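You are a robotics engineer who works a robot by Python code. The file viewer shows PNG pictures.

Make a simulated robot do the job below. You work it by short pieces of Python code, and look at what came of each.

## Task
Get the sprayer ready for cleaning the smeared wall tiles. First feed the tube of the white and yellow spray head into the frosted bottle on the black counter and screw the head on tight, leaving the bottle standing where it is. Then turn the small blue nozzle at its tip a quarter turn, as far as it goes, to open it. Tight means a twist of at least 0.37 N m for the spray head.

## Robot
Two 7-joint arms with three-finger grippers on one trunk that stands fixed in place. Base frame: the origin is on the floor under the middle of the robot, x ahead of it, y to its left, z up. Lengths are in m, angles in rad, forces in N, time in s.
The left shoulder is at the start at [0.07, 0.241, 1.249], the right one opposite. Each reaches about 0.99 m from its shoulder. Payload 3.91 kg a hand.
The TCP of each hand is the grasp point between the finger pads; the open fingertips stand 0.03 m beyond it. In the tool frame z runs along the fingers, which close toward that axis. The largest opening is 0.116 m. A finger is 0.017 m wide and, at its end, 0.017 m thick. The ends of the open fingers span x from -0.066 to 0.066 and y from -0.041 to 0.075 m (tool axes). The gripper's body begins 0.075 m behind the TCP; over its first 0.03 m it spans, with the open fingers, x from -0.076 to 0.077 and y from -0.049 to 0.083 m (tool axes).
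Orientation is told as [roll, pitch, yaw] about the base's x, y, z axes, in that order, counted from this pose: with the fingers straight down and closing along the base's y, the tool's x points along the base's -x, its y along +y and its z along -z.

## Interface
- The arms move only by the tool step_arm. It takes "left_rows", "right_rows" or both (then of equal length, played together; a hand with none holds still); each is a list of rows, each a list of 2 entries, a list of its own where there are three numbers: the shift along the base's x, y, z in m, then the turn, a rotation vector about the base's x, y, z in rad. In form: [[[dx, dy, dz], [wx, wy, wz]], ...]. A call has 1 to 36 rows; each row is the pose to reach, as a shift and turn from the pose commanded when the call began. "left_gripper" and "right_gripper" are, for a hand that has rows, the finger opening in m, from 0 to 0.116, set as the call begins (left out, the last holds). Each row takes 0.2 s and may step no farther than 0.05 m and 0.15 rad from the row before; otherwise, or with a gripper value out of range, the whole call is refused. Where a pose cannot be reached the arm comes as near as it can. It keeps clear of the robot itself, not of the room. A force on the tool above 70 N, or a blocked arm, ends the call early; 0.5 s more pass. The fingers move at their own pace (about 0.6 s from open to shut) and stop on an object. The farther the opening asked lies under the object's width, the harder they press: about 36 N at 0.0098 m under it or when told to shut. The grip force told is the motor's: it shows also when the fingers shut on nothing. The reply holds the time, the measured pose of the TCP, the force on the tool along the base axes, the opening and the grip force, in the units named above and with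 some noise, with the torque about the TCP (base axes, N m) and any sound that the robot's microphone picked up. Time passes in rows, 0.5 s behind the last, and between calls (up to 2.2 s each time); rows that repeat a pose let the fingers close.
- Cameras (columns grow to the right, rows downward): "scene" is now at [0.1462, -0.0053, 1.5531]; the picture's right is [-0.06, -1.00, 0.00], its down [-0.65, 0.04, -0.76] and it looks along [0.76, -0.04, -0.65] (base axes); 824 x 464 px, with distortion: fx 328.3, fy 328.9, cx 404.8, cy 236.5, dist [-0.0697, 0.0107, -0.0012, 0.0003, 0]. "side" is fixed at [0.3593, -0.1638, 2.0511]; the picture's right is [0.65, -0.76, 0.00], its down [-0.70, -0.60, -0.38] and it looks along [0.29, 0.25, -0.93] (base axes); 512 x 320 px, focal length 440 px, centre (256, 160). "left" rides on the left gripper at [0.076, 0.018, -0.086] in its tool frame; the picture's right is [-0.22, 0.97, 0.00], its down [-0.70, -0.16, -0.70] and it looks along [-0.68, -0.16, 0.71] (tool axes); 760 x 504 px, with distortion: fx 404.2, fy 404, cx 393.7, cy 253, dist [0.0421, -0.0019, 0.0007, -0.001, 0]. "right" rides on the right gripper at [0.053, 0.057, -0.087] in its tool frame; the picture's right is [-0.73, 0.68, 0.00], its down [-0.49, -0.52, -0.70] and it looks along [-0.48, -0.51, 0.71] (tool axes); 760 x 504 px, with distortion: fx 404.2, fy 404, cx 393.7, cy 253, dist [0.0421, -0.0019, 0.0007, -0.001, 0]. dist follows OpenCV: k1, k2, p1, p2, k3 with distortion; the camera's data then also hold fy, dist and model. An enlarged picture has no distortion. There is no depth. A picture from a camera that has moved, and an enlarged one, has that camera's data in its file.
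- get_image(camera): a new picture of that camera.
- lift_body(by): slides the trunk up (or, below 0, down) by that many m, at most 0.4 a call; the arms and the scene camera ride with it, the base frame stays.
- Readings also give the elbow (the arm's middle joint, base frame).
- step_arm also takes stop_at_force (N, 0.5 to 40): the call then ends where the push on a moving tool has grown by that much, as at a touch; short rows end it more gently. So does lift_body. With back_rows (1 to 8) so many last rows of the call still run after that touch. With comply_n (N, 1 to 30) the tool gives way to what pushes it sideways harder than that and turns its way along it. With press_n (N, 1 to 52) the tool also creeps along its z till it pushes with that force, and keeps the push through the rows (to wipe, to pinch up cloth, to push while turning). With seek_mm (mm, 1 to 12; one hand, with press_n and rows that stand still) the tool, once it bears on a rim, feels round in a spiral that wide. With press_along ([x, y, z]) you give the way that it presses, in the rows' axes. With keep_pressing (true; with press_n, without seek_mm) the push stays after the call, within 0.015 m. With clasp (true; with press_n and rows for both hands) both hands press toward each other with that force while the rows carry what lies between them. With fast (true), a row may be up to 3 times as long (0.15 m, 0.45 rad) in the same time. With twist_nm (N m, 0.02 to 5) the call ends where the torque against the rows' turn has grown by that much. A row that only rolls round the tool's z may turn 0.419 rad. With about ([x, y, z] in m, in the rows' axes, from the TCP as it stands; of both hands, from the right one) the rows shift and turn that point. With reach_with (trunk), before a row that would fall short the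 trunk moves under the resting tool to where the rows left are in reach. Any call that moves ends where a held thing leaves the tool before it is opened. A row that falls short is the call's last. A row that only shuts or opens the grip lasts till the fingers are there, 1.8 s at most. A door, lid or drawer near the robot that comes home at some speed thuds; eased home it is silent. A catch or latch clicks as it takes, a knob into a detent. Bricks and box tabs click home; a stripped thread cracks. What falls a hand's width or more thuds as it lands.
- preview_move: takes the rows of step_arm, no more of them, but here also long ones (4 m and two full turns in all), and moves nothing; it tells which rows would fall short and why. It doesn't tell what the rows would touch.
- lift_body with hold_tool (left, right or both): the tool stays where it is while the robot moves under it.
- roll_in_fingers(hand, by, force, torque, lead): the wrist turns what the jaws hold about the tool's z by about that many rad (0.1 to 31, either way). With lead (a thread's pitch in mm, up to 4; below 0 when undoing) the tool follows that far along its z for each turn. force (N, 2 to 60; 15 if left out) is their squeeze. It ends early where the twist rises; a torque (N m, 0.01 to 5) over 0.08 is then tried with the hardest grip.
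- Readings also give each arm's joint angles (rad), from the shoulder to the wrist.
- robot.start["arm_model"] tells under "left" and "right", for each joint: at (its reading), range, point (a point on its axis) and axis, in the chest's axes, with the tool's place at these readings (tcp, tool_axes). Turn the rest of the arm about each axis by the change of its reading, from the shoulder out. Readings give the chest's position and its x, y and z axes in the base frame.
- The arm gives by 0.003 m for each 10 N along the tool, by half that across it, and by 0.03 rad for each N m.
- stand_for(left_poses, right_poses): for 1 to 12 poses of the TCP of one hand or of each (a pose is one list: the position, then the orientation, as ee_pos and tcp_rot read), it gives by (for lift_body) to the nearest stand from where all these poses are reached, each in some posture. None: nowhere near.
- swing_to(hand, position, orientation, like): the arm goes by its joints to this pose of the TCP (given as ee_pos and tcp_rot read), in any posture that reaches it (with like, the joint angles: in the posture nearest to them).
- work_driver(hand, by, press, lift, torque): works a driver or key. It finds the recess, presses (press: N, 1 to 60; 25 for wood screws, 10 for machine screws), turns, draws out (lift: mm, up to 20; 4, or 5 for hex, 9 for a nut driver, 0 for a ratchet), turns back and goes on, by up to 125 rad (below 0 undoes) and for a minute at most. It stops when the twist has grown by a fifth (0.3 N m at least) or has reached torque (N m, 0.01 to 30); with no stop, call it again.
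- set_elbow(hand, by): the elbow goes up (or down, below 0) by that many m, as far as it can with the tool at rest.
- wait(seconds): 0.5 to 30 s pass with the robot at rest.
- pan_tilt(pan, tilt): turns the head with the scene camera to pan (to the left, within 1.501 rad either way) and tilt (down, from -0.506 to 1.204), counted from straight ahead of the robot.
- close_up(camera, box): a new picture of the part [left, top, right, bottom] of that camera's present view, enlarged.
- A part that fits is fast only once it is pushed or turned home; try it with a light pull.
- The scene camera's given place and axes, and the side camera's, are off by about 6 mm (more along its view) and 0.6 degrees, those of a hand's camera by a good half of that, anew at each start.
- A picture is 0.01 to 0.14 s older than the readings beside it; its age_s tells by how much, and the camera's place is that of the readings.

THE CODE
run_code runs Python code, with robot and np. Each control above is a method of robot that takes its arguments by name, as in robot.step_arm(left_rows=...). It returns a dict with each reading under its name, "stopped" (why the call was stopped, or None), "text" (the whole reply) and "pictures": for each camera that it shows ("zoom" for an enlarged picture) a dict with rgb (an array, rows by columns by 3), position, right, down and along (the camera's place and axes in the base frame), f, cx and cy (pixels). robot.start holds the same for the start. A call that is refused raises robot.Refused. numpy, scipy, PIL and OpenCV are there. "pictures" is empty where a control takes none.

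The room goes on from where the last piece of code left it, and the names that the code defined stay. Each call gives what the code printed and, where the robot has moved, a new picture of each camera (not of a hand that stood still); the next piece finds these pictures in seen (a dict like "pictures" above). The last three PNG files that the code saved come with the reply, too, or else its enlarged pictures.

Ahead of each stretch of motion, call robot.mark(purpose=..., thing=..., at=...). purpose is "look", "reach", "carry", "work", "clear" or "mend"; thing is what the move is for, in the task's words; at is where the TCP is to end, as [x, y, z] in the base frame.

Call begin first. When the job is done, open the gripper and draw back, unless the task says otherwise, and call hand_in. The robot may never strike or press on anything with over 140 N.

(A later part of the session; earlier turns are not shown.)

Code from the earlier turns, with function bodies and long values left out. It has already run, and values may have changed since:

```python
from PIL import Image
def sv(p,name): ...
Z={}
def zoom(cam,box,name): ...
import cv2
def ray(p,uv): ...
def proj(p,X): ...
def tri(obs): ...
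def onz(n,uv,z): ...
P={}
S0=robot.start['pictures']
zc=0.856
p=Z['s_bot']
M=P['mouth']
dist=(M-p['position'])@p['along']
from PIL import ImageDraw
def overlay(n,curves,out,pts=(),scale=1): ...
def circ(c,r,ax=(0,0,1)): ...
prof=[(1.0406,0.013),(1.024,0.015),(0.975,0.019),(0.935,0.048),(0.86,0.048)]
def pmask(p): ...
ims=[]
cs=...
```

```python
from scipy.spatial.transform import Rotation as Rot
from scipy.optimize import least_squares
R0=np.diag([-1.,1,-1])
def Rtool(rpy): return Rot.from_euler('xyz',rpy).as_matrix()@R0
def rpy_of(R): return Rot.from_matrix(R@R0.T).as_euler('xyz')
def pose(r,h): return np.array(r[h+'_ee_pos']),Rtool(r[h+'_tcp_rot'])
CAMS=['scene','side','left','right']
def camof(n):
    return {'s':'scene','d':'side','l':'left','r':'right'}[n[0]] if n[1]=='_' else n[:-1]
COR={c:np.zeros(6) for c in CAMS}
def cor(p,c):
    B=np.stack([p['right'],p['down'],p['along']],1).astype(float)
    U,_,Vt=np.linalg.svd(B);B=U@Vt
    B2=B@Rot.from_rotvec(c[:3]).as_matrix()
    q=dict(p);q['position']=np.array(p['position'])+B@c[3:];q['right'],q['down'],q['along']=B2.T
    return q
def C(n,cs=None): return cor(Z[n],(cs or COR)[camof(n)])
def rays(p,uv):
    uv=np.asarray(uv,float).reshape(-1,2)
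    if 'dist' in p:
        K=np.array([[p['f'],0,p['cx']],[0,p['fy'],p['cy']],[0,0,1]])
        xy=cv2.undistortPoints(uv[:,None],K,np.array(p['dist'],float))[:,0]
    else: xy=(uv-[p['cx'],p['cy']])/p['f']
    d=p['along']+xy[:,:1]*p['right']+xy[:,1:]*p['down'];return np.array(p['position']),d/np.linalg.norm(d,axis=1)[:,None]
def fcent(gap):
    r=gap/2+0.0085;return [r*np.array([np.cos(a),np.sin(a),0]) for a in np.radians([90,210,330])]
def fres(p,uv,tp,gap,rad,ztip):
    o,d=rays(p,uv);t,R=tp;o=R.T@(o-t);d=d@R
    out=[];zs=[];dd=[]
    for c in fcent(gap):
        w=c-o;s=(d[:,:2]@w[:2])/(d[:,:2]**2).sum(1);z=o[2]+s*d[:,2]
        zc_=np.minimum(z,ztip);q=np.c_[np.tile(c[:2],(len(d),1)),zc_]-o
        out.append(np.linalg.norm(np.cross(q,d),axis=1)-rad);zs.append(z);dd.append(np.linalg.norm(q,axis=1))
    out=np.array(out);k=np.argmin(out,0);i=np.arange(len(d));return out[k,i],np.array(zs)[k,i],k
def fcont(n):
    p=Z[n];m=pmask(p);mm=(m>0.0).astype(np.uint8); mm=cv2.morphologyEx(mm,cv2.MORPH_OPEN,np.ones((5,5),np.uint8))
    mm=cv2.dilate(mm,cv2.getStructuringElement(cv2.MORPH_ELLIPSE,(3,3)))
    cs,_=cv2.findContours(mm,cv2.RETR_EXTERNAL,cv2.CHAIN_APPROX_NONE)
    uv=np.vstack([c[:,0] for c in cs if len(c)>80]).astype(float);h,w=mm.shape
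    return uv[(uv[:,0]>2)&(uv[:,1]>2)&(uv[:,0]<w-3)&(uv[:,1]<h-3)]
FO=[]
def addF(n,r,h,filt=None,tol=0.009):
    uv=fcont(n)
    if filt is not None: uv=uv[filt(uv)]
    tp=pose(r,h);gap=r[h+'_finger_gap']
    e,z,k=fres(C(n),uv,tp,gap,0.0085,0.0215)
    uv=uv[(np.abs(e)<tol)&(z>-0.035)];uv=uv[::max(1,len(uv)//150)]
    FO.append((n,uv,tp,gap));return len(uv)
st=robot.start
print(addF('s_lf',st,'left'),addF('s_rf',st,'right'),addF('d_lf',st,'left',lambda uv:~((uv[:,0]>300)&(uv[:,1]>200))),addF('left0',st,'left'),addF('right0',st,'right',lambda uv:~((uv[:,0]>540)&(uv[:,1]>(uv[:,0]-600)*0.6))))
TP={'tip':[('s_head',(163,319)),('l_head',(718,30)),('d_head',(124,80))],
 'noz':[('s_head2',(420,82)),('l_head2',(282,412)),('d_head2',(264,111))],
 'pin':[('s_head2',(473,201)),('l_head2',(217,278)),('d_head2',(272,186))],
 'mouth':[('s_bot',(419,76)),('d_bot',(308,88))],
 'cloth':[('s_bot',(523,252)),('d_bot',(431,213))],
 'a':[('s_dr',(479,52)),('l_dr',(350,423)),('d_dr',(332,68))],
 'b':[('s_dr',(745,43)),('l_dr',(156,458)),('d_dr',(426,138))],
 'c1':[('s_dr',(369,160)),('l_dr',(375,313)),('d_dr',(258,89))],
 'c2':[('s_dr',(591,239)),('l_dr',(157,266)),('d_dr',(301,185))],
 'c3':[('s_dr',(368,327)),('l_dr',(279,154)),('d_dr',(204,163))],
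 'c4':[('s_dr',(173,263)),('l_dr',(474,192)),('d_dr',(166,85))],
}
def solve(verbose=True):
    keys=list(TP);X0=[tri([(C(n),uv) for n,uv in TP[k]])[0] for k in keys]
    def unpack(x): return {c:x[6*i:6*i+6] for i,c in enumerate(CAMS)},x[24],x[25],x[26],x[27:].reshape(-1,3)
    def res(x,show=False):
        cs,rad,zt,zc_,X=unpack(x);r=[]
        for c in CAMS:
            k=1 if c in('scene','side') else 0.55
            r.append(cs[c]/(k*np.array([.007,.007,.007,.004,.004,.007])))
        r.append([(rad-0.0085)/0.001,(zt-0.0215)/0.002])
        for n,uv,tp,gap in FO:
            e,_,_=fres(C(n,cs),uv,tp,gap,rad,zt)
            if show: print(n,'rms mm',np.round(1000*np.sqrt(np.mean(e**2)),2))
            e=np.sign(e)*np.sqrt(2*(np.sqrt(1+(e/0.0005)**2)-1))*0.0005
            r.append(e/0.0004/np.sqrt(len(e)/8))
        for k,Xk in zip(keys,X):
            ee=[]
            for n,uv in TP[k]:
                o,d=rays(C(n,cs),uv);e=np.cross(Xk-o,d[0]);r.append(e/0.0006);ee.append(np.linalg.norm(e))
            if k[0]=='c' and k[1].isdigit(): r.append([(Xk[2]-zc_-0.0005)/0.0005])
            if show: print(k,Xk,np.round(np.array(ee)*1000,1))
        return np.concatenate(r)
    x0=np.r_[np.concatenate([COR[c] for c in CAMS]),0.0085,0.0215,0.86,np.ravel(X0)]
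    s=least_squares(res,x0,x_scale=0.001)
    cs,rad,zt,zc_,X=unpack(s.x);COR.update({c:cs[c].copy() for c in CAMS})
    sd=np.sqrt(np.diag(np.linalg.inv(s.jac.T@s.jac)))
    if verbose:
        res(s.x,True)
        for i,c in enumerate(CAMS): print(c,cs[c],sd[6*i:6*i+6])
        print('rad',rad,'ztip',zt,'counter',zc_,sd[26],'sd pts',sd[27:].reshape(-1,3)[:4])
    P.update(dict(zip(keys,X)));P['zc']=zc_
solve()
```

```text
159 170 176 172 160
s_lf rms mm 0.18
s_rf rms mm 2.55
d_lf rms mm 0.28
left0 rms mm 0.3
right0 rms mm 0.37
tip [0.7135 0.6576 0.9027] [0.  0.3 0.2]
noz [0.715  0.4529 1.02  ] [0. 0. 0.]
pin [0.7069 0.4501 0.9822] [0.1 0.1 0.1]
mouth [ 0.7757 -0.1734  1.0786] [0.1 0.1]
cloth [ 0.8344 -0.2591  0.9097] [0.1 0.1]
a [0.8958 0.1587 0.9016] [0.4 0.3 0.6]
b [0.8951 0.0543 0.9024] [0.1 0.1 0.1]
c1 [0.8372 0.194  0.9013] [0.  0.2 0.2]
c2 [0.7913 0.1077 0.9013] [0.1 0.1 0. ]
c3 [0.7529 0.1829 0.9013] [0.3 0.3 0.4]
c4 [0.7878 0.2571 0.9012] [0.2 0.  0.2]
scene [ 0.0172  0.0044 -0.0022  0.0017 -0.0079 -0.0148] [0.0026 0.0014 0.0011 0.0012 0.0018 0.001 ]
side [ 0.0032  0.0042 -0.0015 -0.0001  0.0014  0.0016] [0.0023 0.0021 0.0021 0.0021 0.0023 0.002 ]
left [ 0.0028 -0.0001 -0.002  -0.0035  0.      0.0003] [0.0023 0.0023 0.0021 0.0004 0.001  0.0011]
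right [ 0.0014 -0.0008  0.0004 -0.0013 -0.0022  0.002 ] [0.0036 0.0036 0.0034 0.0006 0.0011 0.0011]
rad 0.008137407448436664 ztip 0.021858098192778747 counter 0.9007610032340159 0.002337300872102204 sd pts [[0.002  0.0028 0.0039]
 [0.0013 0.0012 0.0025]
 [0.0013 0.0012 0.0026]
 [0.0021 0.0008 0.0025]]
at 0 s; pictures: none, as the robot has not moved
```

```python
def T(*obs): return tri([(C(n),uv) for n,uv in obs])
trN=T(('s_head2',(215,186)),('l_head2',(628,213)),('d_head2',(146,72)));trF=T(('s_head2',(238,151)),('l_head2',(624,293)),('d_head2',(170,51)))
print(trN,trF)
# tube axis by planes
def plane(n,a,b):
    o,d=rays(C(n),[a,b]);m=np.cross(d[0],d[1]);return m/np.linalg.norm(m),o
pl=[plane('s_head',(163,319),(442,267)),plane('l_head',(718,30),(285,168)),plane('d_head',(124,80),(270,177))]
N=np.array([m for m,o in pl]);u=np.linalg.svd(N)[2][-1];u*=-np.sign(u[1]);print('u',u,N@u,np.linalg.svd(N)[1])
w=P['noz']-P['tip'];f=w-(w@u)*u;print('noz along',w@u,'fwd',np.linalg.norm(f));f/=np.linalg.norm(f);l=np.cross(u,f)
H0=np.stack([f,l,u],1);O0=P['tip'].copy();print(H0)
def hd(X): return H0.T@(X-O0)
print('pin',hd(P['pin']),'trig',hd(trN[0]),hd(trF[0]))
def onl(n,uv,lv):
    o,d=rays(C(n),uv);o=hd(o);d=d@H0;return o+d*((lv-o[1])/d[:,1])[:,None]
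lw=hd(P['pin'])[1]
print('shroud side',onl('s_head2',[(427,152),(470,218),(461,270),(495,312),(547,388),(563,385),(568,300),(522,203),(483,147)],lw-0.001))
print('shroud side L',onl('l_head2',[(278,318),(225,260),(262,200),(238,170),(190,116),(163,124),(132,200),(160,298),(195,338)],lw-0.001))
print('trigger',onl('s_head2',[(215,186),(217,195),(370,217),(462,211),(365,193),(445,183)],0.007))
print('collar',onl('s_head2',[(306,316),(345,240),(350,370),(395,230),(418,358)],0))
print('collar L',onl('l_head2',[(510,138),(462,47),(345,82)],0))
print('nozzle',onl('s_head2',[(399,105),(455,70),(490,105),(428,147),(495,105),(545,170),(588,265)],0))
M=P['mouth'];zc=P['zc']
prof=[(M[2],0.0145),(M[2]-0.019,0.017),(M[2]-0.072,0.0205),(M[2]-0.113,0.051),(zc+0.003,0.046)]
cs=[circ([M[0],M[1],z],r) for z,r in prof]
overlay(C('s_bot'),cs,'o1.png',scale=1.5);overlay(C('d_bot'),cs,'o2.png',scale=2)
for uv in [(300,251),(530,243),(574,335),(300,348)]: print(uv,onz(C('scene0'),uv,zc))
print('wall foot',onz(C('s_br'),(243,410),0),onz(C('s_br'),(325,407),0))
for z in (1.5,1.55,1.6,1.7): print('cab',onz(C('d_cab'),(80,34),z))
```

```text
(array([0.7085, 0.516 , 0.99  ]), [array([-0.1,  0.1,  0. ]), array([ 0.3, -0. ,  0.1]), array([-0.2, -0.1, -0.1])]) (array([0.7214, 0.5161, 0.9902]), [array([-0.2,  0.2,  0. ]), array([-0.2, -0.2, -0.2]), array([0.3, 0. , 0.1])])
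u [ 0.0092 -0.9814  0.1916] [ 0.0001 -0.001   0.0009] [1.6933 0.3641 0.0014]
noz along 0.223412725725339 fwd 0.07580217367915469
[[-0.0068 -0.9999  0.0092]
 [ 0.1915 -0.0103 -0.9814]
 [ 0.9815 -0.0049  0.1916]]
pin [0.0383 0.0084 0.2189] trig [0.0586 0.0061 0.1557] [ 0.0587 -0.0068  0.1557]
shroud side [[ 0.0576  0.0074  0.2172]
 [ 0.0315  0.0074  0.2133]
 [ 0.0131  0.0074  0.1992]
 [-0.0051  0.0074  0.1981]
 [-0.0387  0.0074  0.1935]
 [-0.0387  0.0074  0.1985]
 [-0.0057  0.0074  0.2198]
 [ 0.0334  0.0074  0.2297]
 [ 0.0556  0.0074  0.2321]]
shroud side L [[ 0.0582  0.0074  0.2164]
 [ 0.0301  0.0074  0.2142]
 [ 0.0104  0.0074  0.1991]
 [-0.006   0.0074  0.197 ]
 [-0.0388  0.0074  0.1934]
 [-0.0391  0.0074  0.1989]
 [-0.0078  0.0074  0.2171]
 [ 0.0368  0.0074  0.2287]
 [ 0.0559  0.0074  0.2299]]
trigger [[0.0594 0.007  0.1569]
 [0.0562 0.007  0.1553]
 [0.0383 0.007  0.1881]
 [0.0342 0.007  0.2125]
 [0.0471 0.007  0.1924]
 [0.0453 0.007  0.2145]]
collar [[-0.0001  0.      0.1404]
 [ 0.0256  0.      0.1691]
 [-0.0242  0.      0.138 ]
 [ 0.0258  0.      0.1842]
 [-0.0245  0.      0.1591]]
collar L [[ 0.0004  0.      0.1468]
 [-0.049   0.      0.1322]
 [-0.0503 -0.      0.1563]]
nozzle [[ 0.0694  0.      0.2134]
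 [ 0.0776  0.      0.2346]
 [ 0.0635  0.      0.2358]
 [ 0.0531  0.      0.2114]
 [ 0.0632  0.      0.2371]
 [ 0.0372  0.      0.2357]
 [-0.0006  0.      0.2258]]
(300, 251) [0.8967 0.2676 0.9008]
(530, 243) [ 0.8968 -0.4497  0.9008]
(574, 335) [ 0.5582 -0.4397  0.9008]
(300, 348) [0.5616 0.2066 0.9008]
wall foot [ 0.5703 -0.4513  0.    ] [ 0.5649 -0.6712  0.    ]
cab [0.7563 0.0922 1.5   ]
cab [0.7201 0.0688 1.55  ]
cab [0.6839 0.0455 1.6   ]
cab [ 0.6115 -0.0012  1.7   ]
at 0 s; pictures: o1.png, o2.png
```

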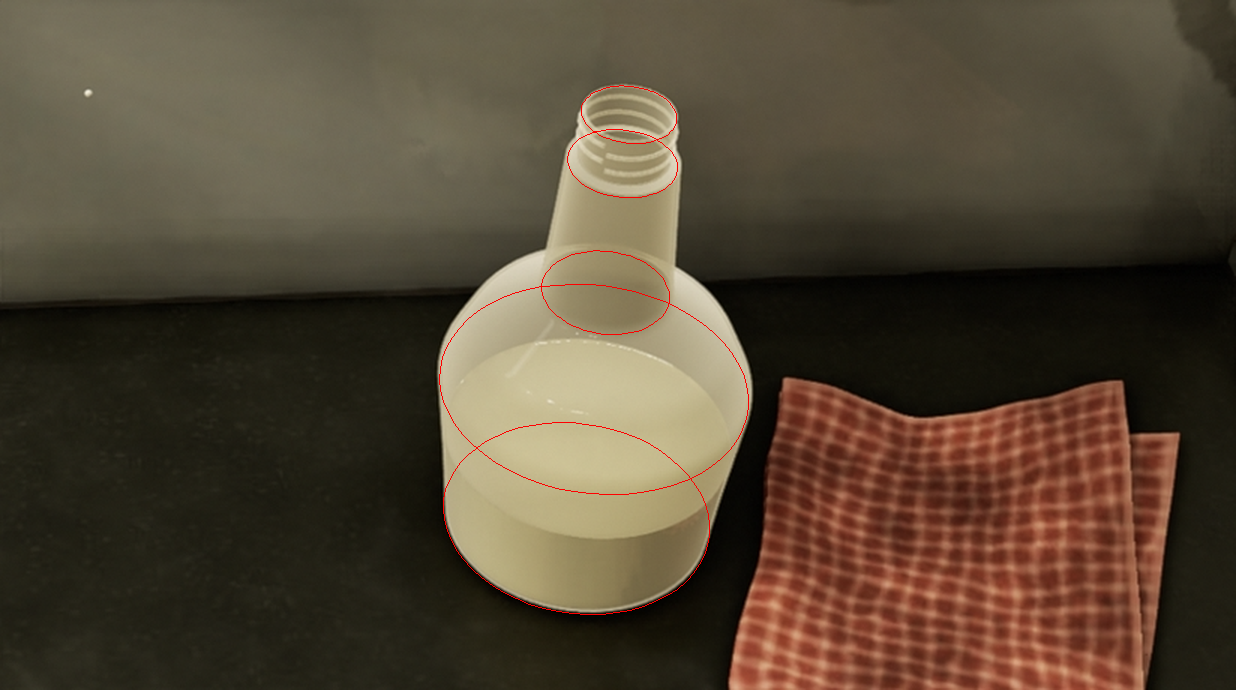

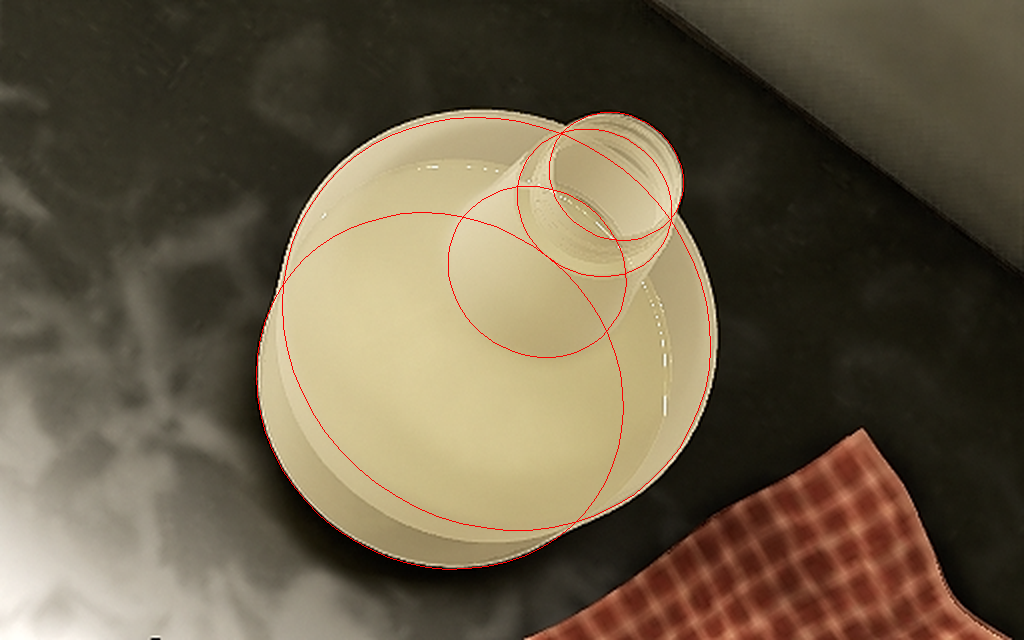

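```python
robot.mark(purpose='look',thing='wall cabinet above the frosted bottle',at=list(map(float,st['left_ee_pos'])))
r=robot.pan_tilt(pan=0.05,tilt=0.45);print(r['text']);last=r
```

```text
time: 1.2
left_ee_pos: [0.6091, 0.3631, 1.3034]
left_tcp_rot: [0.001, 0.001, -0.001]
left_force: [0.5, -0.6, -0.1]
left_torque: [-0.01, -0.01, 0.0]
left_finger_gap: 0.1161
left_gripper_force: 0.1
left_joint angles: [2.723, -0.12, -0.447, 1.431, 0.778, -1.648, 0.066]
left_elbow: [0.2475, 0.2115, 1.5747]
right_ee_pos: [0.4461, -0.4791, 1.2386]
right_tcp_rot: [0.0, 0.002, 0.0]
right_force: [0.3, 0.3, 0.4]
right_torque: [0.0, 0.0, -0.01]
right_finger_gap: 0.1159
right_gripper_force: 0.1
right_joint angles: [2.786, -0.229, -0.845, 1.911, 0.85, -1.405, -0.564]
right_elbow: [0.2197, -0.1806, 1.5843]
trunk travel left (down, up): [-0.786, 0.054]
chest position: [0.0044, -0.0017, 1.2484]
chest axes: [[1.0, 0.0, -0.0035], [0.0, 1.0, 0.0002], [0.0035, -0.0002, 1.0]]
head pan, tilt: [0.051, 0.45]
at 1 s; pictures: scene, side
```

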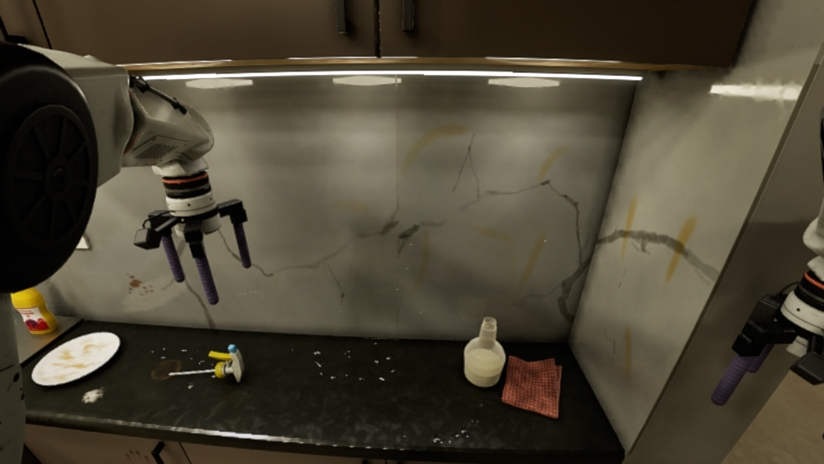

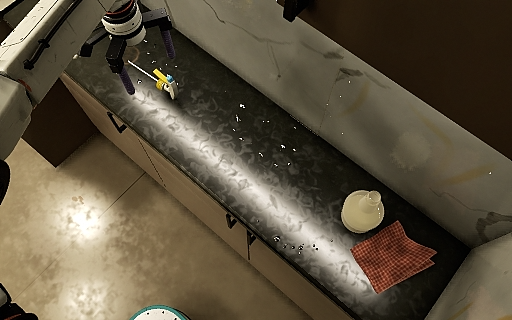

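```python
Z['scene1']=seen['scene']
m,o=plane('d_cab',(80,34),(508,319))
for uv in [(378,62),(550,64),(250,64)]:
    oo,d=ray(C('scene1'),uv);print('cab edge',oo+d*((o-oo)@m)/(d@m))
zoom('scene',[125,140,265,310],'s_lh1');zoom('scene',[455,310,515,390],'s_bot1');zoom('scene',[160,335,255,390],'s_head1')
t,R=pose(last,'left')
def box(c,h,Rz=np.eye(3)):
    pts=np.array([[-1,-1,-1],[1,-1,-1],[1,1,-1],[-1,1,-1],[-1,-1,-1],[-1,-1,1],[1,-1,1],[1,-1,-1],[1,-1,1],[1,1,1],[1,1,-1],[1,1,1],[-1,1,1],[-1,1,-1],[-1,1,1],[-1,-1,1]])*h
    return (pts+c)@Rz.T
cs=[circ([0,0,z],rr) for z,rr in [(-0.075,0.034),(-0.105,0.038),(-0.14,0.038),(-0.175,0.038)]]
for a in (90,210,330):
    Rz=Rot.from_euler('z',a,degrees=True).as_matrix()
    cs+= [box([0.0665,0,-0.066],[0.009,0.009,0.011],Rz),box([0.048,0,-0.086],[0.035,0.011,0.009],Rz)]
cs.append(box([0.078+0.008,0,-0.094],[0.017,0.016,0.017],Rot.from_euler('z',13,degrees=True).as_matrix()))
overlay(C('s_lh1'),[c@R.T+t for c in cs],'o1.png',pts=[t+R@(c+[0,0,0.0215]) for c in fcent(0.116)],scale=1.6)
overlay(C('s_bot1'),[circ([M[0],M[1],z],r_) for z,r_ in prof],'o2.png',scale=1.5)
SH=np.array([(0.058,0.216),(0.031,0.214),(0.012,0.199),(-0.005,0.198),(-0.039,0.1935),(-0.039,0.199),(-0.007,0.219),(0.035,0.23),(0.057,0.232),(0.058,0.216)])
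def headcurves(O,H,w=0.009):
    cs=[np.c_[SH[:,0],np.full(len(SH),s*w),SH[:,1]] for s in(1,-1)]
    cs+=[circ([0,0,0.150],0.018),circ([0,0,0.169],0.018),np.array([[0,0,0],[0,0,0.15]]),circ([0.0758,0,0.2234],0.002,(1,0,0)),np.array([[0.0586,0.0065,0.1557],[0.0586,-0.0065,0.1557]])]
    return [c@H.T+O for c in cs]
overlay(C('s_head1'),headcurves(O0,H0),'o3.png',scale=1.6)
```

```text
cab edge [0.668  0.0666 1.6217]
cab edge [ 0.6689 -0.179   1.622 ]
cab edge [0.6669 0.2576 1.6221]
at 1 s; pictures: o1.png, o2.png, o3.png
```

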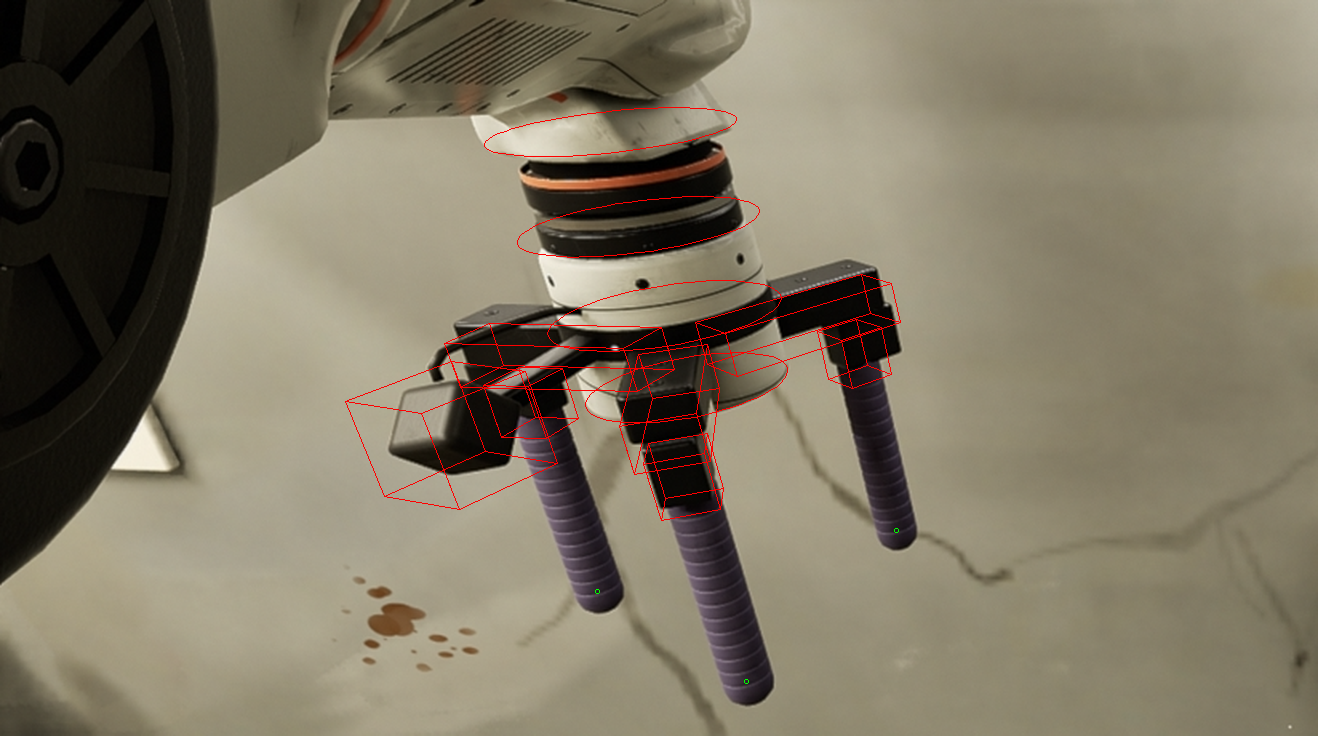

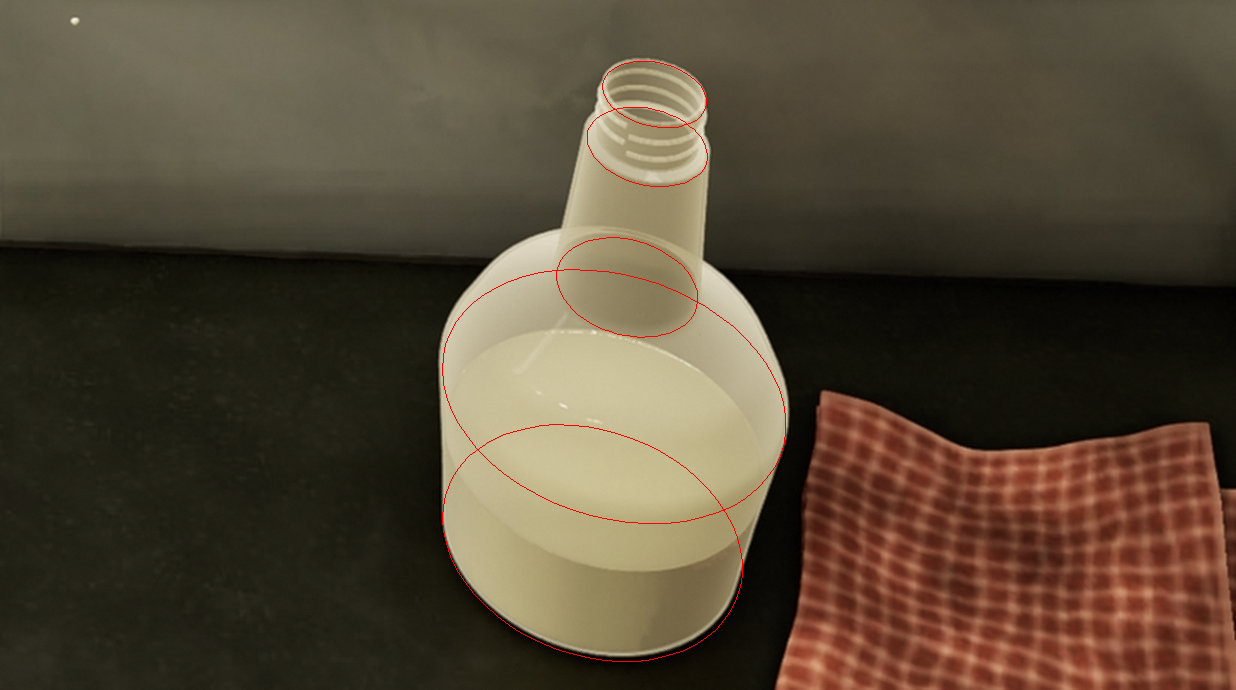

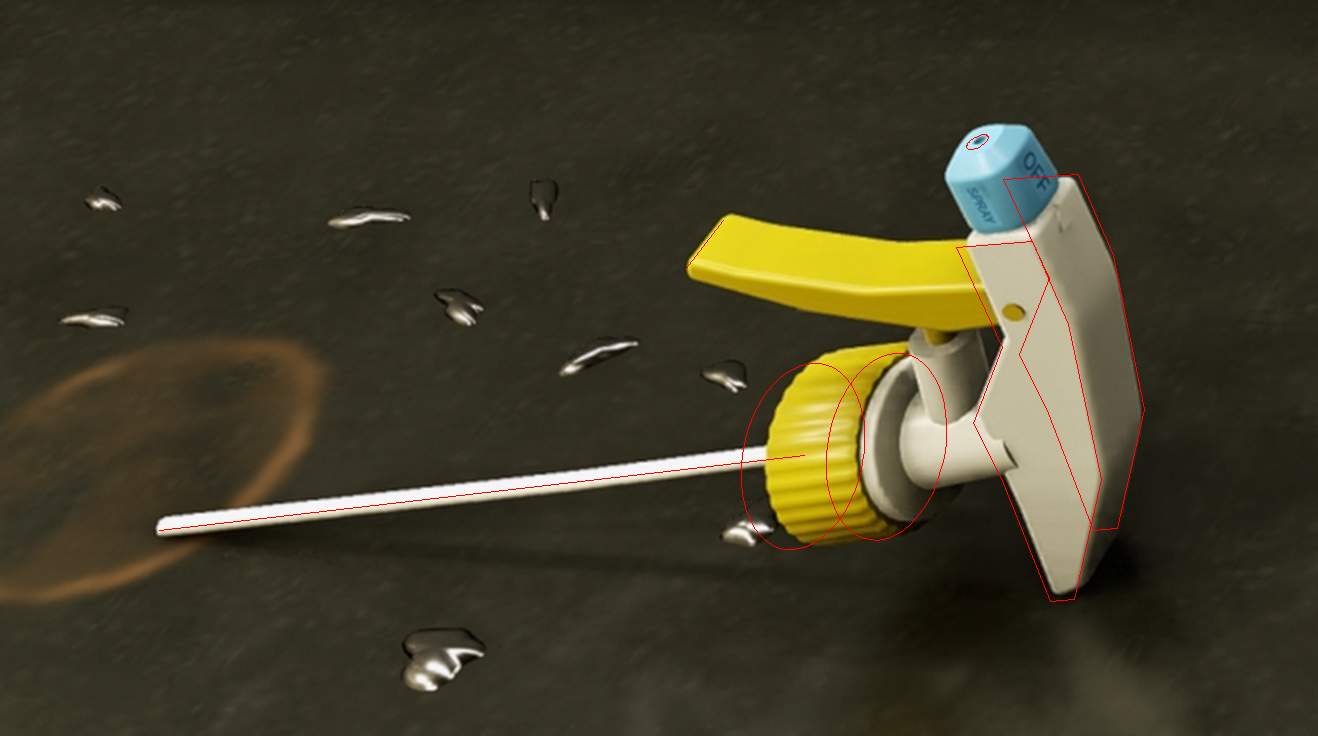

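```python
from scipy.ndimage import map_coordinates
def tubeline(n,A,B,ss,half=14,thr=0.5):
    p=C(n);g=np.asarray(Z[n]['rgb']).astype(float).min(2);out=[]
    for s in ss:
        X=A+(B-A)*s;uv=proj(p,X)[0];tn=proj(p,X+0.001*(B-A))[0]-uv;tn/=np.linalg.norm(tn);nn=np.array([-tn[1],tn[0]])
        k=np.arange(-half,half+.1,0.25);v=np.mean([map_coordinates(g,[uv[1]+k*nn[1]+j*tn[1],uv[0]+k*nn[0]+j*tn[0]],order=1) for j in range(-2,3)],0)
        w=np.clip(v-(v.min()+thr*(v.max()-v.min())),0,None)>0;out.append(uv+nn*(k@w)/w.sum())
    return np.array(out)
ss=np.linspace(0.03,0.9,12);A=O0;B=O0+H0[:,2]*0.15
L={n:tubeline(n,A,B,ss,thr=0.75) for n in ['s_head','s_head1','l_head','d_head']}
for i,s in enumerate(ss):
    rows=[];b=[]
    for n in L:
        o,d=rays(C(n),L[n][i]);o=hd(o);d=(d@H0)[0];nn=np.cross(d,[0,0,1]);nn/=np.linalg.norm(nn);rows.append(nn[:2]);b.append(nn@o)
    x,rs,_,_=np.linalg.lstsq(np.array(rows),np.array(b),rcond=None);print(round(s*.15,3),1000*x,1000*(np.array(rows)@x-b))
def headcurves(O,H,w=0.008):
    cs=[np.c_[SH[:,0],np.full(len(SH),s*w),SH[:,1]] for s in(1,-1)]
    cs+=[circ([0.001,0,0.1555],0.018),circ([0.001,0,0.175],0.0172),np.array([[0,0,0],[0,0,0.15]]),circ([0.0758,0,0.2234],0.002,(1,0,0)),np.array([[0.0586,0.0065,0.1557],[0.0586,-0.0065,0.1557]])]
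    return [c@H.T+O for c in cs]
overlay(C('s_head2'),headcurves(O0,H0),'o1.png',scale=1.6);overlay(C('l_head2'),headcurves(O0,H0),'o2.png',scale=1.6);overlay(C('d_head2'),headcurves(O0,H0),'o3.png',scale=2.4)
```

```text
0.004 [1.2365 0.4325] [-0.384   0.4139 -0.0879  0.0566]
0.016 [1.158  0.4643] [-0.4217  0.4509 -0.0661  0.0351]
0.028 [1.0703 0.4055] [-0.397   0.4316 -0.1241  0.0883]
0.04 [1.0568 0.4457] [-0.36    0.3879 -0.0819  0.0526]
0.052 [1.0196 0.4927] [-0.4174  0.446  -0.0625  0.0321]
0.064 [0.8689 0.4333] [-0.4048  0.4322 -0.058   0.0288]
0.076 [0.9893 0.5455] [-0.3594  0.3826 -0.0407  0.0157]
0.088 [0.9337 0.5621] [-0.3653  0.3933 -0.0805  0.0511]
0.099 [0.9322 0.5613] [-0.3647  0.3927 -0.0809  0.0514]
0.111 [1.1862 0.5833] [-0.3628  0.3822 -0.0064 -0.0151]
0.123 [1.2476 0.4822] [-0.3608  0.3847 -0.0465  0.0209]
0.135 [2.2353 1.3482] [-0.3873  0.4706 -0.5718  0.4917]
at 1 s; pictures: o1.png, o2.png, o3.png
```

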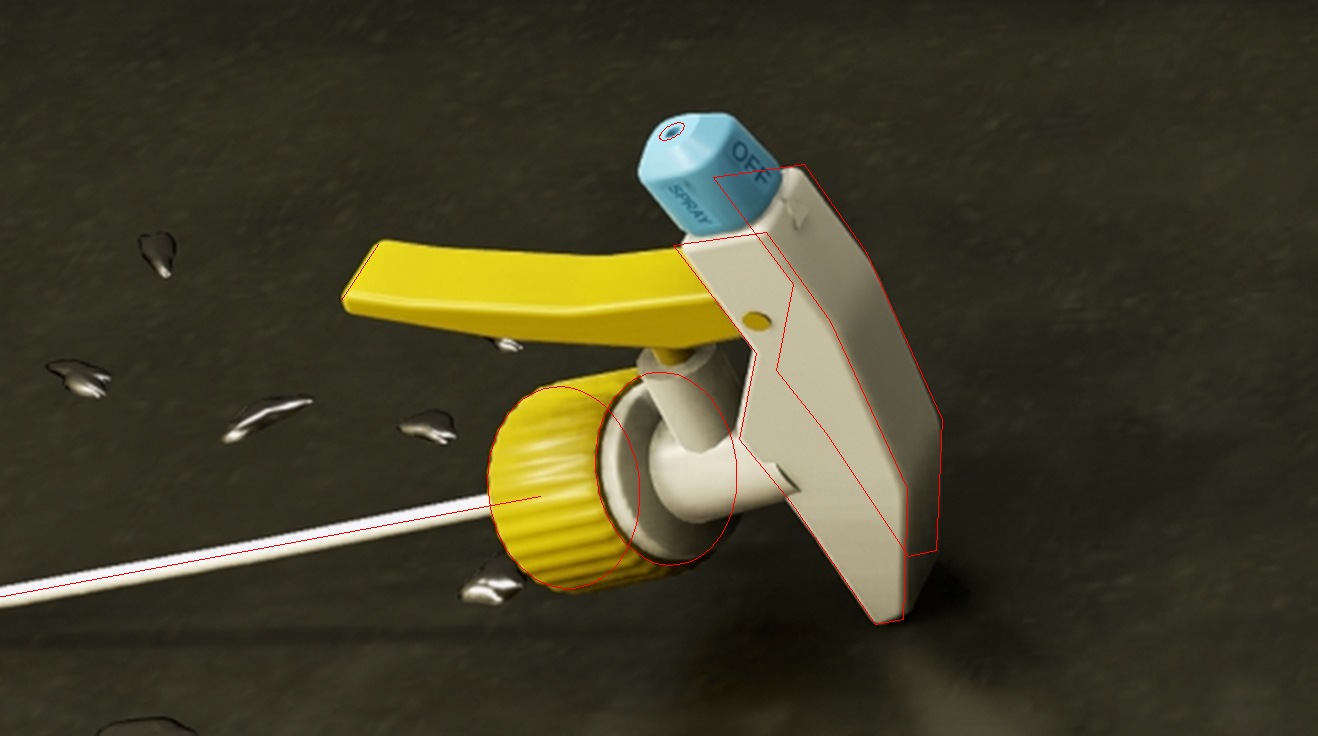

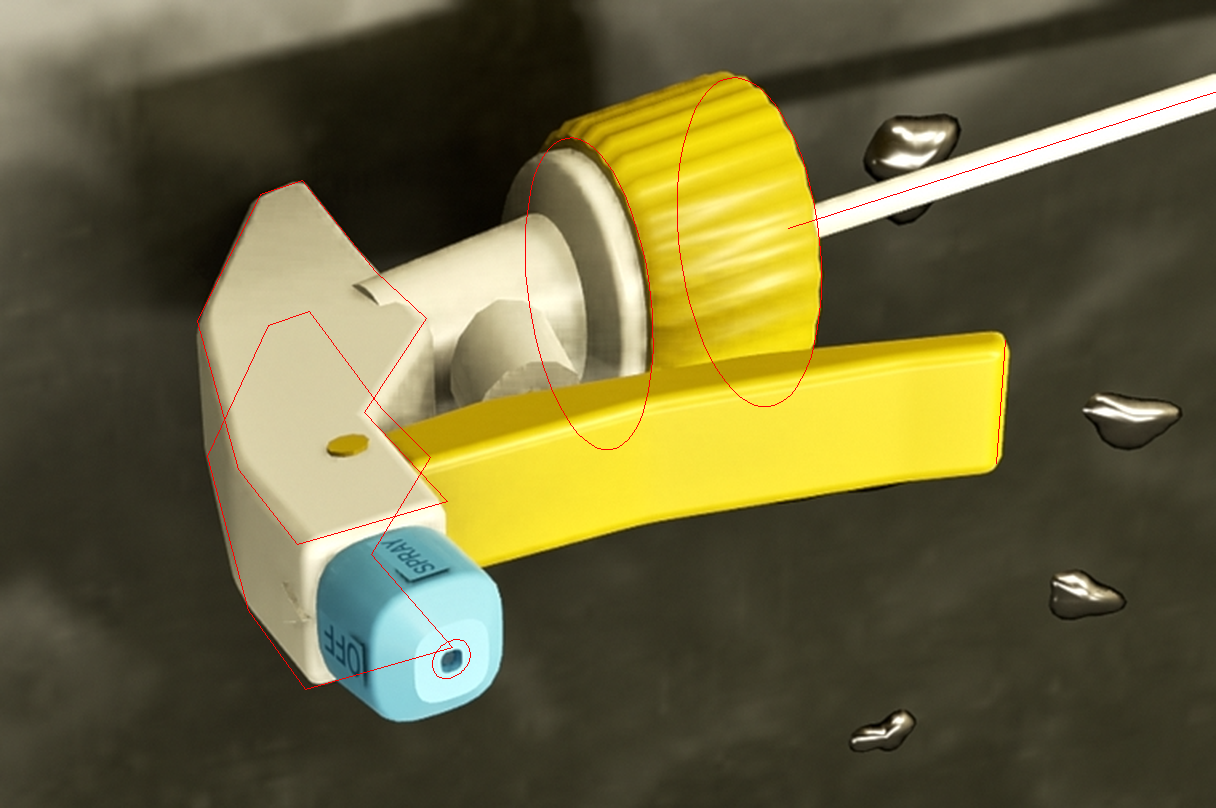

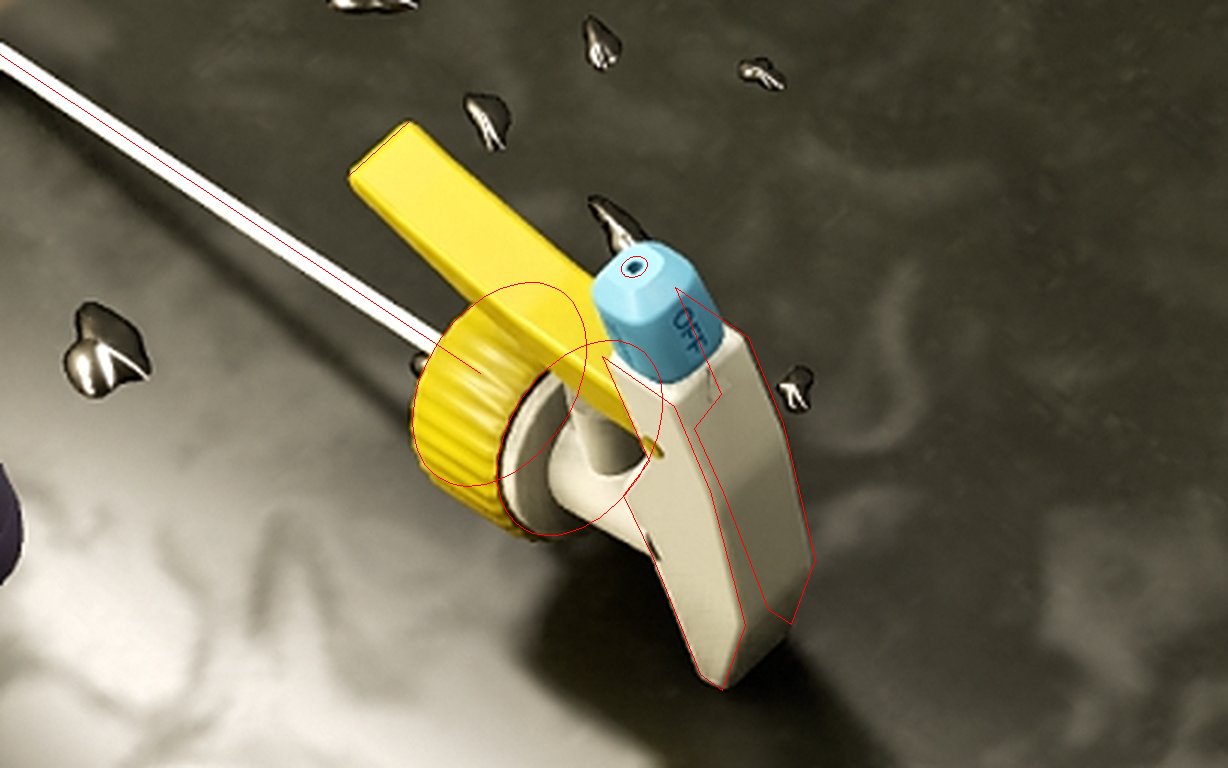

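```python
O0=O0+H0@np.array([0.001,0.0004,0]);SH=SH-[0.001,0]
def headcurves(O,H,w=0.008):
    cs=[np.c_[SH[:,0],np.full(len(SH),s*w),SH[:,1]] for s in(1,-1)]
    cs+=[circ([0,0,0.1555],0.018),circ([0,0,0.175],0.0172),np.array([[0,0,0],[0,0,0.15]]),circ([0.0748,0,0.2234],0.002,(1,0,0)),np.array([[0.0576,0.0065,0.1557],[0.0576,-0.0065,0.1557]])]
    return [c@H.T+O for c in cs]
def Rz(deg): return Rot.from_euler('z',deg,degrees=True).as_matrix()
def grasp_in_head(al,k,s=-0.095,t=-0.193):
    a=np.radians(al);zt=np.array([-np.sin(a),0,-np.cos(a)]);xt=np.array([np.cos(a),0,-np.sin(a)])
    Rg=np.stack([xt,np.cross(zt,xt),zt],1)@Rz(60*k)
    lat=[(Rg@c)[1] for c in fcent(0.027)];single=lat[int(np.argmax(np.abs(lat)))]
    return s*xt+t*zt+np.array([0,-np.sign(single)*0.0055,0]),Rg
AM=st['arm_model']
def fk(h,q,chest=None):
    m=AM[h];Tm=np.eye(4);pts=[]
    for i in range(7):
        a=np.array(m['axis'][i]);a=a/np.linalg.norm(a);p=np.array(m['point'][i]);Rr=Rot.from_rotvec(a*(q[i]-m['at'][i])).as_matrix()
        pts.append(Tm[:3,:3]@p+Tm[:3,3]);A=np.eye(4);A[:3,:3]=Rr;A[:3,3]=p-Rr@p;Tm=Tm@A
    cp=np.array(last['chest position']) if chest is None else chest;Rc=np.array(last['chest axes']).T
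    return cp+Rc@(Tm[:3,:3]@m['tcp']+Tm[:3,3]),Rc@Tm[:3,:3]@np.array(m['tool_axes']).T,[cp+Rc@p for p in pts]
def ik(h,t,R,q0,chest=None):
    rg=np.array(AM[h]['range']);q0=np.clip(q0,rg[:,0]+1e-3,rg[:,1]-1e-3)
    def res(q):
        tt,RR,_=fk(h,q,chest);return np.r_[(tt-t)*100,Rot.from_matrix(RR@R.T).as_rotvec()*30,(q-q0)*0.3]
    s=least_squares(res,q0,bounds=(rg[:,0],rg[:,1]));return s.x,np.linalg.norm(s.fun[:3])/100
print(fk('left',last['left_joint angles'])[:2])
CMD={h:pose(last,h) for h in('left','right')}
def rows_of(h,poses,base=None):
    t0,R0_=base or CMD[h]
    return [[[float(x) for x in t-t0],[float(x) for x in Rot.from_matrix(R@R0_.T).as_rotvec()]] for t,R in poses]
def at_bottle(g,az,ztip,xy=None):
    Hh=Rz(az);O=np.array([*(M[:2] if xy is None else xy),ztip]);return O+Hh@g[0],Hh@g[1]
def lerp(a,b,s):
    return a[0]+(b[0]-a[0])*s,Rot.from_rotvec(Rot.from_matrix(b[1]@a[1].T).as_rotvec()*s).as_matrix()@a[1]
for k in range(-2,4):
    g=grasp_in_head(30,k);G=(O0+H0@g[0],H0@g[1])
    seq=[CMD['left'],G,(G[0]+[0,0,0.1],G[1]),at_bottle(g,165,1.095),at_bottle(g,200,0.92),at_bottle(g,100,0.92)]
    q=np.array(last['left_joint angles']);print('k',k,'turn',np.degrees(Rot.from_matrix(G[1]@CMD['left'][1].T).magnitude()).round(),'cam in head',g[0]+g[1]@[0.076,0.018,-0.086],G[0])
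    for a,b in zip(seq[:-1],seq[1:]):
        for s in np.linspace(0,1,6)[1:]: q,e=ik('left',*lerp(a,b,s),q)
        print('   ',q.round(2),round(e,4),fk('left',q)[2][3].round(2),fk('left',q)[2][5].round(3))
```

```text
(array([0.6046, 0.3629, 1.3058]), array([[-1.    ,  0.0007,  0.0021],
       [ 0.0007,  1.    ,  0.0016],
       [-0.0021,  0.0016, -1.    ]]))
k -2 turn 57.0 cam in head [0.0378 0.0803 0.3003] [0.7095 0.4498 0.9588]
    [ 1.8  -0.4  -0.76  1.24  0.21 -0.92  0.92] 0.0 [0.42 0.12 1.3 ] [0.71  0.28  1.107]
    [ 2.   -0.4  -0.7   1.31  0.18 -0.99  0.86] 0.0 [0.4  0.11 1.37] [0.71  0.28  1.207]
    [ 2.31 -0.4   0.53  0.63  0.03 -1.34  2.88] 0.0001 [0.34 0.08 1.45] [ 0.652 -0.146  1.504]
    [ 2.32 -0.4   0.32  1.07  0.11 -0.81  3.  ] 0.0581 [0.34 0.09 1.46] [ 0.664 -0.092  1.337]
    [ 1.88 -0.13  0.99  0.64 -0.14 -1.31  1.61] 0.0001 [0.42 0.17 1.34] [ 0.748 -0.05   1.329]
k -1 turn 56.0 cam in head [0.1036 0.0513 0.2623] [0.7205 0.4499 0.9588]
    [ 1.8  -0.36 -0.72  1.18  0.16 -0.95 -0.09] 0.0 [0.42 0.13 1.3 ] [0.721 0.28  1.107]
    [ 1.98 -0.38 -0.7   1.25  0.18 -1.03 -0.18] 0.0 [0.4  0.12 1.37] [0.721 0.28  1.207]
    [ 2.33 -0.4   0.47  0.66  0.1  -1.31  1.79] 0.0001 [0.33 0.08 1.46] [ 0.655 -0.135  1.504]
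    [ 1.95 -0.4   0.94  0.63 -0.8  -1.53  2.81] 0.0001 [0.38 0.07 1.35] [ 0.655 -0.211  1.329]
    [ 1.68 -0.12  1.59  0.53 -0.71 -1.53  0.72] 0.0001 [0.43 0.16 1.29] [ 0.759 -0.048  1.329]
k 0 turn 99.0 cam in head [ 0.123  -0.0125  0.2511] [0.7095 0.4498 0.9588]
    [ 1.91 -0.25 -0.47  1.24 -0.2  -0.97 -0.92] 0.0 [0.42 0.16 1.34] [0.71  0.28  1.107]
    [ 2.1  -0.25 -0.44  1.31 -0.17 -1.05 -1.01] 0.0 [0.4  0.16 1.41] [0.71  0.28  1.207]
    [ 2.31 -0.4   0.53  0.63  0.03 -1.34  0.79] 0.0001 [0.34 0.08 1.45] [ 0.652 -0.146  1.504]
    [ 1.79 -0.4   1.31  0.52 -1.15 -1.7   1.8 ] 0.0008 [0.39 0.07 1.31] [ 0.658 -0.221  1.329]
    [ 1.59 -0.08  1.85  0.64 -0.97 -1.6  -0.22] 0.0001 [0.44 0.18 1.27] [ 0.748 -0.049  1.329]
k 1 turn 152.0 cam in head [ 0.0766 -0.0803  0.2779] [0.7205 0.4499 0.9588]
    [ 1.95 -0.06 -0.19  1.18 -0.53 -1.13 -1.76] 0.0 [0.43 0.22 1.36] [0.722 0.28  1.107]
    [ 2.14 -0.05 -0.17  1.25 -0.49 -1.22 -1.83] 0.0 [0.4  0.23 1.42] [0.721 0.28  1.207]
    [ 2.33 -0.4   0.47  0.66  0.1  -1.31 -0.3 ] 0.0001 [0.33 0.08 1.46] [ 0.655 -0.135  1.504]
    [ 1.95 -0.4   0.94  0.63 -0.8  -1.53  0.72] 0.0001 [0.38 0.07 1.35] [ 0.655 -0.211  1.329]
    [ 1.68 -0.12  1.59  0.53 -0.71 -1.53 -1.38] 0.0001 [0.43 0.16 1.29] [ 0.759 -0.048  1.329]
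k 2 turn 153.0 cam in head [ 0.0108 -0.0513  0.3159] [0.7095 0.4498 0.9588]
    [ 1.8  -0.4  -0.77  1.23  0.22 -0.92  3.  ] 0.0006 [0.42 0.12 1.3 ] [0.711 0.281 1.107]
    [ 2.   -0.4  -0.7   1.31  0.18 -0.99  2.95] 0.0 [0.4  0.11 1.37] [0.711 0.28  1.207]
    [ 2.72 -0.4   0.37  1.58  1.53 -0.07  3.  ] 0.0753 [0.23 0.08 1.54] [ 0.556 -0.056  1.37 ]
    [ 1.8  -0.4   1.29  0.53  0.98  1.69  1.82] 0.001 [0.39 0.07 1.31] [ 0.657 -0.221  1.329]
    [ 1.66 -0.07  1.64  0.64  1.46  1.52 -0.11] 0.0001 [0.44 0.18 1.29] [ 0.748 -0.049  1.329]
k 3 turn 101.0 cam in head [-0.0086  0.0125  0.3271] [0.7205 0.4499 0.9588]
    [ 1.77 -0.39 -0.8   1.18  0.26 -0.95  1.95] 0.0 [0.42 0.12 1.29] [0.721 0.28  1.107]
    [ 1.96 -0.4  -0.75  1.25  0.24 -1.03  1.88] 0.0 [0.4  0.12 1.36] [0.722 0.28  1.207]
    [ 2.63 -0.4   0.19  1.24  0.78 -0.75  3.  ] 0.0505 [0.26 0.09 1.53] [ 0.627 -0.035  1.46 ]
    [ 2.5  -0.4   0.31  1.57  0.91 -0.06  3.  ] 0.0813 [0.3  0.09 1.5 ] [ 0.584 -0.035  1.263]
    [ 1.94 -0.28  0.49  0.53  0.47 -1.34  2.48] 0.0001 [0.41 0.12 1.35] [ 0.759 -0.048  1.329]
at 1 s; pictures: none, as the robot has not moved
```

```python
gL=grasp_in_head(30,-1);G=(O0+H0@gL[0],H0@gL[1]);PRE=(G[0]-0.07*G[1][:,2],G[1])
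seq=[lerp(CMD['left'],PRE,0.5),PRE,G,(G[0]+[0,0,0.1],G[1]),lerp((G[0]+[0,0,0.1],G[1]),at_bottle(gL,165,1.095),0.5),at_bottle(gL,165,1.095),at_bottle(gL,185,1.0),at_bottle(gL,205,0.92),at_bottle(gL,150,0.92),at_bottle(gL,100,0.92)]
r=robot.preview_move(left_rows=rows_of('left',seq));print(r['text']);print(r.keys())
```

```text
every row is in reach
dict_keys(['stopped', 'text', 'every row is in reach', 'pictures'])
at 1 s; pictures: scene, side
```

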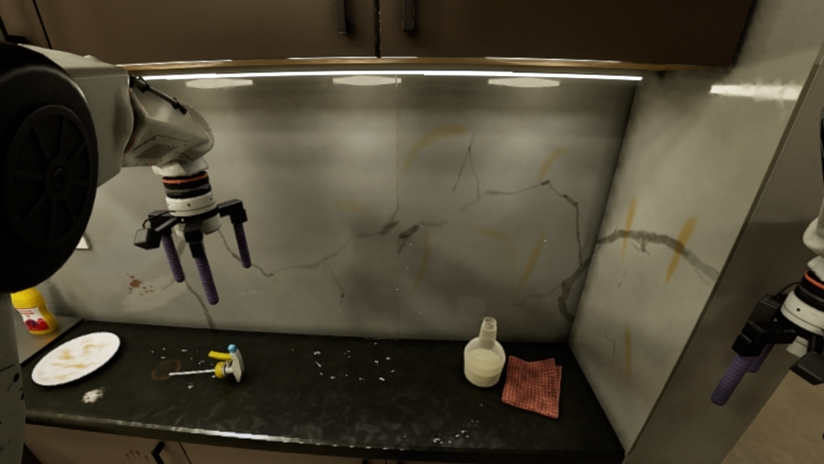

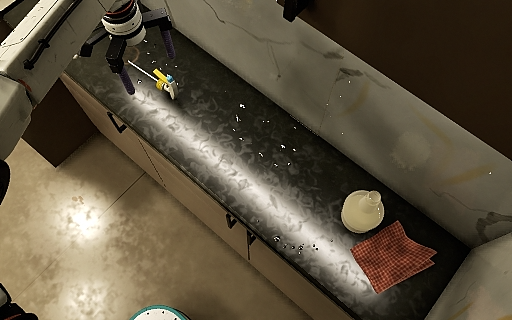

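```python
def bez(ps,s):
    while len(ps)>1: ps=[lerp(a,b,s) for a,b in zip(ps[:-1],ps[1:])]
    return ps[0]
def sample(fn,dl=0.04,da=0.125,n=None,ramp=2.0):
    ss=np.linspace(0,1,201);ps=[fn(s) for s in ss]
    c=np.r_[0,np.cumsum([max(np.linalg.norm(b[0]-a[0])/dl,Rot.from_matrix(b[1]@a[1].T).magnitude()/da,1e-9) for a,b in zip(ps[:-1],ps[1:])])]
    def prof(n):
        i=np.arange(n)+0.5;return np.minimum(1,np.minimum(i+0.5,n-i+0.5)/(ramp+1))
    if n is None:
        n=1
        while prof(n).sum()<c[-1]: n+=1
    v=prof(n);return [fn(np.interp(x,c,ss)) for x in np.cumsum(v)/v.sum()*c[-1]]
def brief(r,hs=('left','right')):
    print('t',r.get('time'),'stopped:',r['stopped'],'| chest',r.get('chest position'))
    for h in hs:
        t,R=pose(r,h);print(h,t,'err mm',(1000*(t-CMD[h][0])).round(1),'mrad',(1000*Rot.from_matrix(R@CMD[h][1].T).as_rotvec()).round(0),'F',r[h+'_force'],'T',r[h+'_torque'],'gap',r[h+'_finger_gap'],r[h+'_gripper_force'],'\n   q',r[h+'_joint angles'],'elbow',r[h+'_elbow'])
    known=('time','left_','right_','trunk travel','chest','head pan')
    for ln in r['text'].split('\n'):
        if not ln.startswith(known) or 'mean' in ln: print('  >>',ln)
def go(left=None,right=None,**kw):
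    global last
    a={}
    if left is not None: a['left_rows']=rows_of('left',left)
    if right is not None: a['right_rows']=rows_of('right',right)
    r=robot.step_arm(**a,**kw);last=r
    for h,ps in(('left',left),('right',right)):
        if ps is not None: CMD[h]=ps[-1] if not r['stopped'] and 'press_n' not in kw and 'comply_n' not in kw else pose(r,h)
    brief(r,[h for h,ps in(('left',left),('right',right)) if ps is not None]);return r
def mark(purpose,thing,at): robot.mark(purpose=purpose,thing=thing,at=[float(x) for x in at])
c0=CMD['left'];c1=(PRE[0]-0.10*PRE[1][:,2],lerp(c0,PRE,0.85)[1])
ps=sample(lambda s:bez([c0,c1,PRE],s));print(len(ps))
mark('reach','white and yellow spray head',G[0])
go(left=ps,left_gripper=0.055)
```

```text
11
t 4.5 stopped: None | chest [0.005, 0.0001, 1.2496]
left [0.7173 0.3959 1.0057] err mm [-3.5 -1.2  0.9] mrad [-3.  1. -0.] F [0.0, 0.6, 0.3] T [-0.04, 0.01, 0.02] gap 0.0552 0.0 
   q [2.063, -0.208, -0.244, 1.274, -0.351, -1.147, 0.286] elbow [0.4067, 0.1735, 1.3924]
  >> left joints allow a turn about the tool's z of: [3.84, -1.222]
at 5 s; pictures: scene, left, side
```

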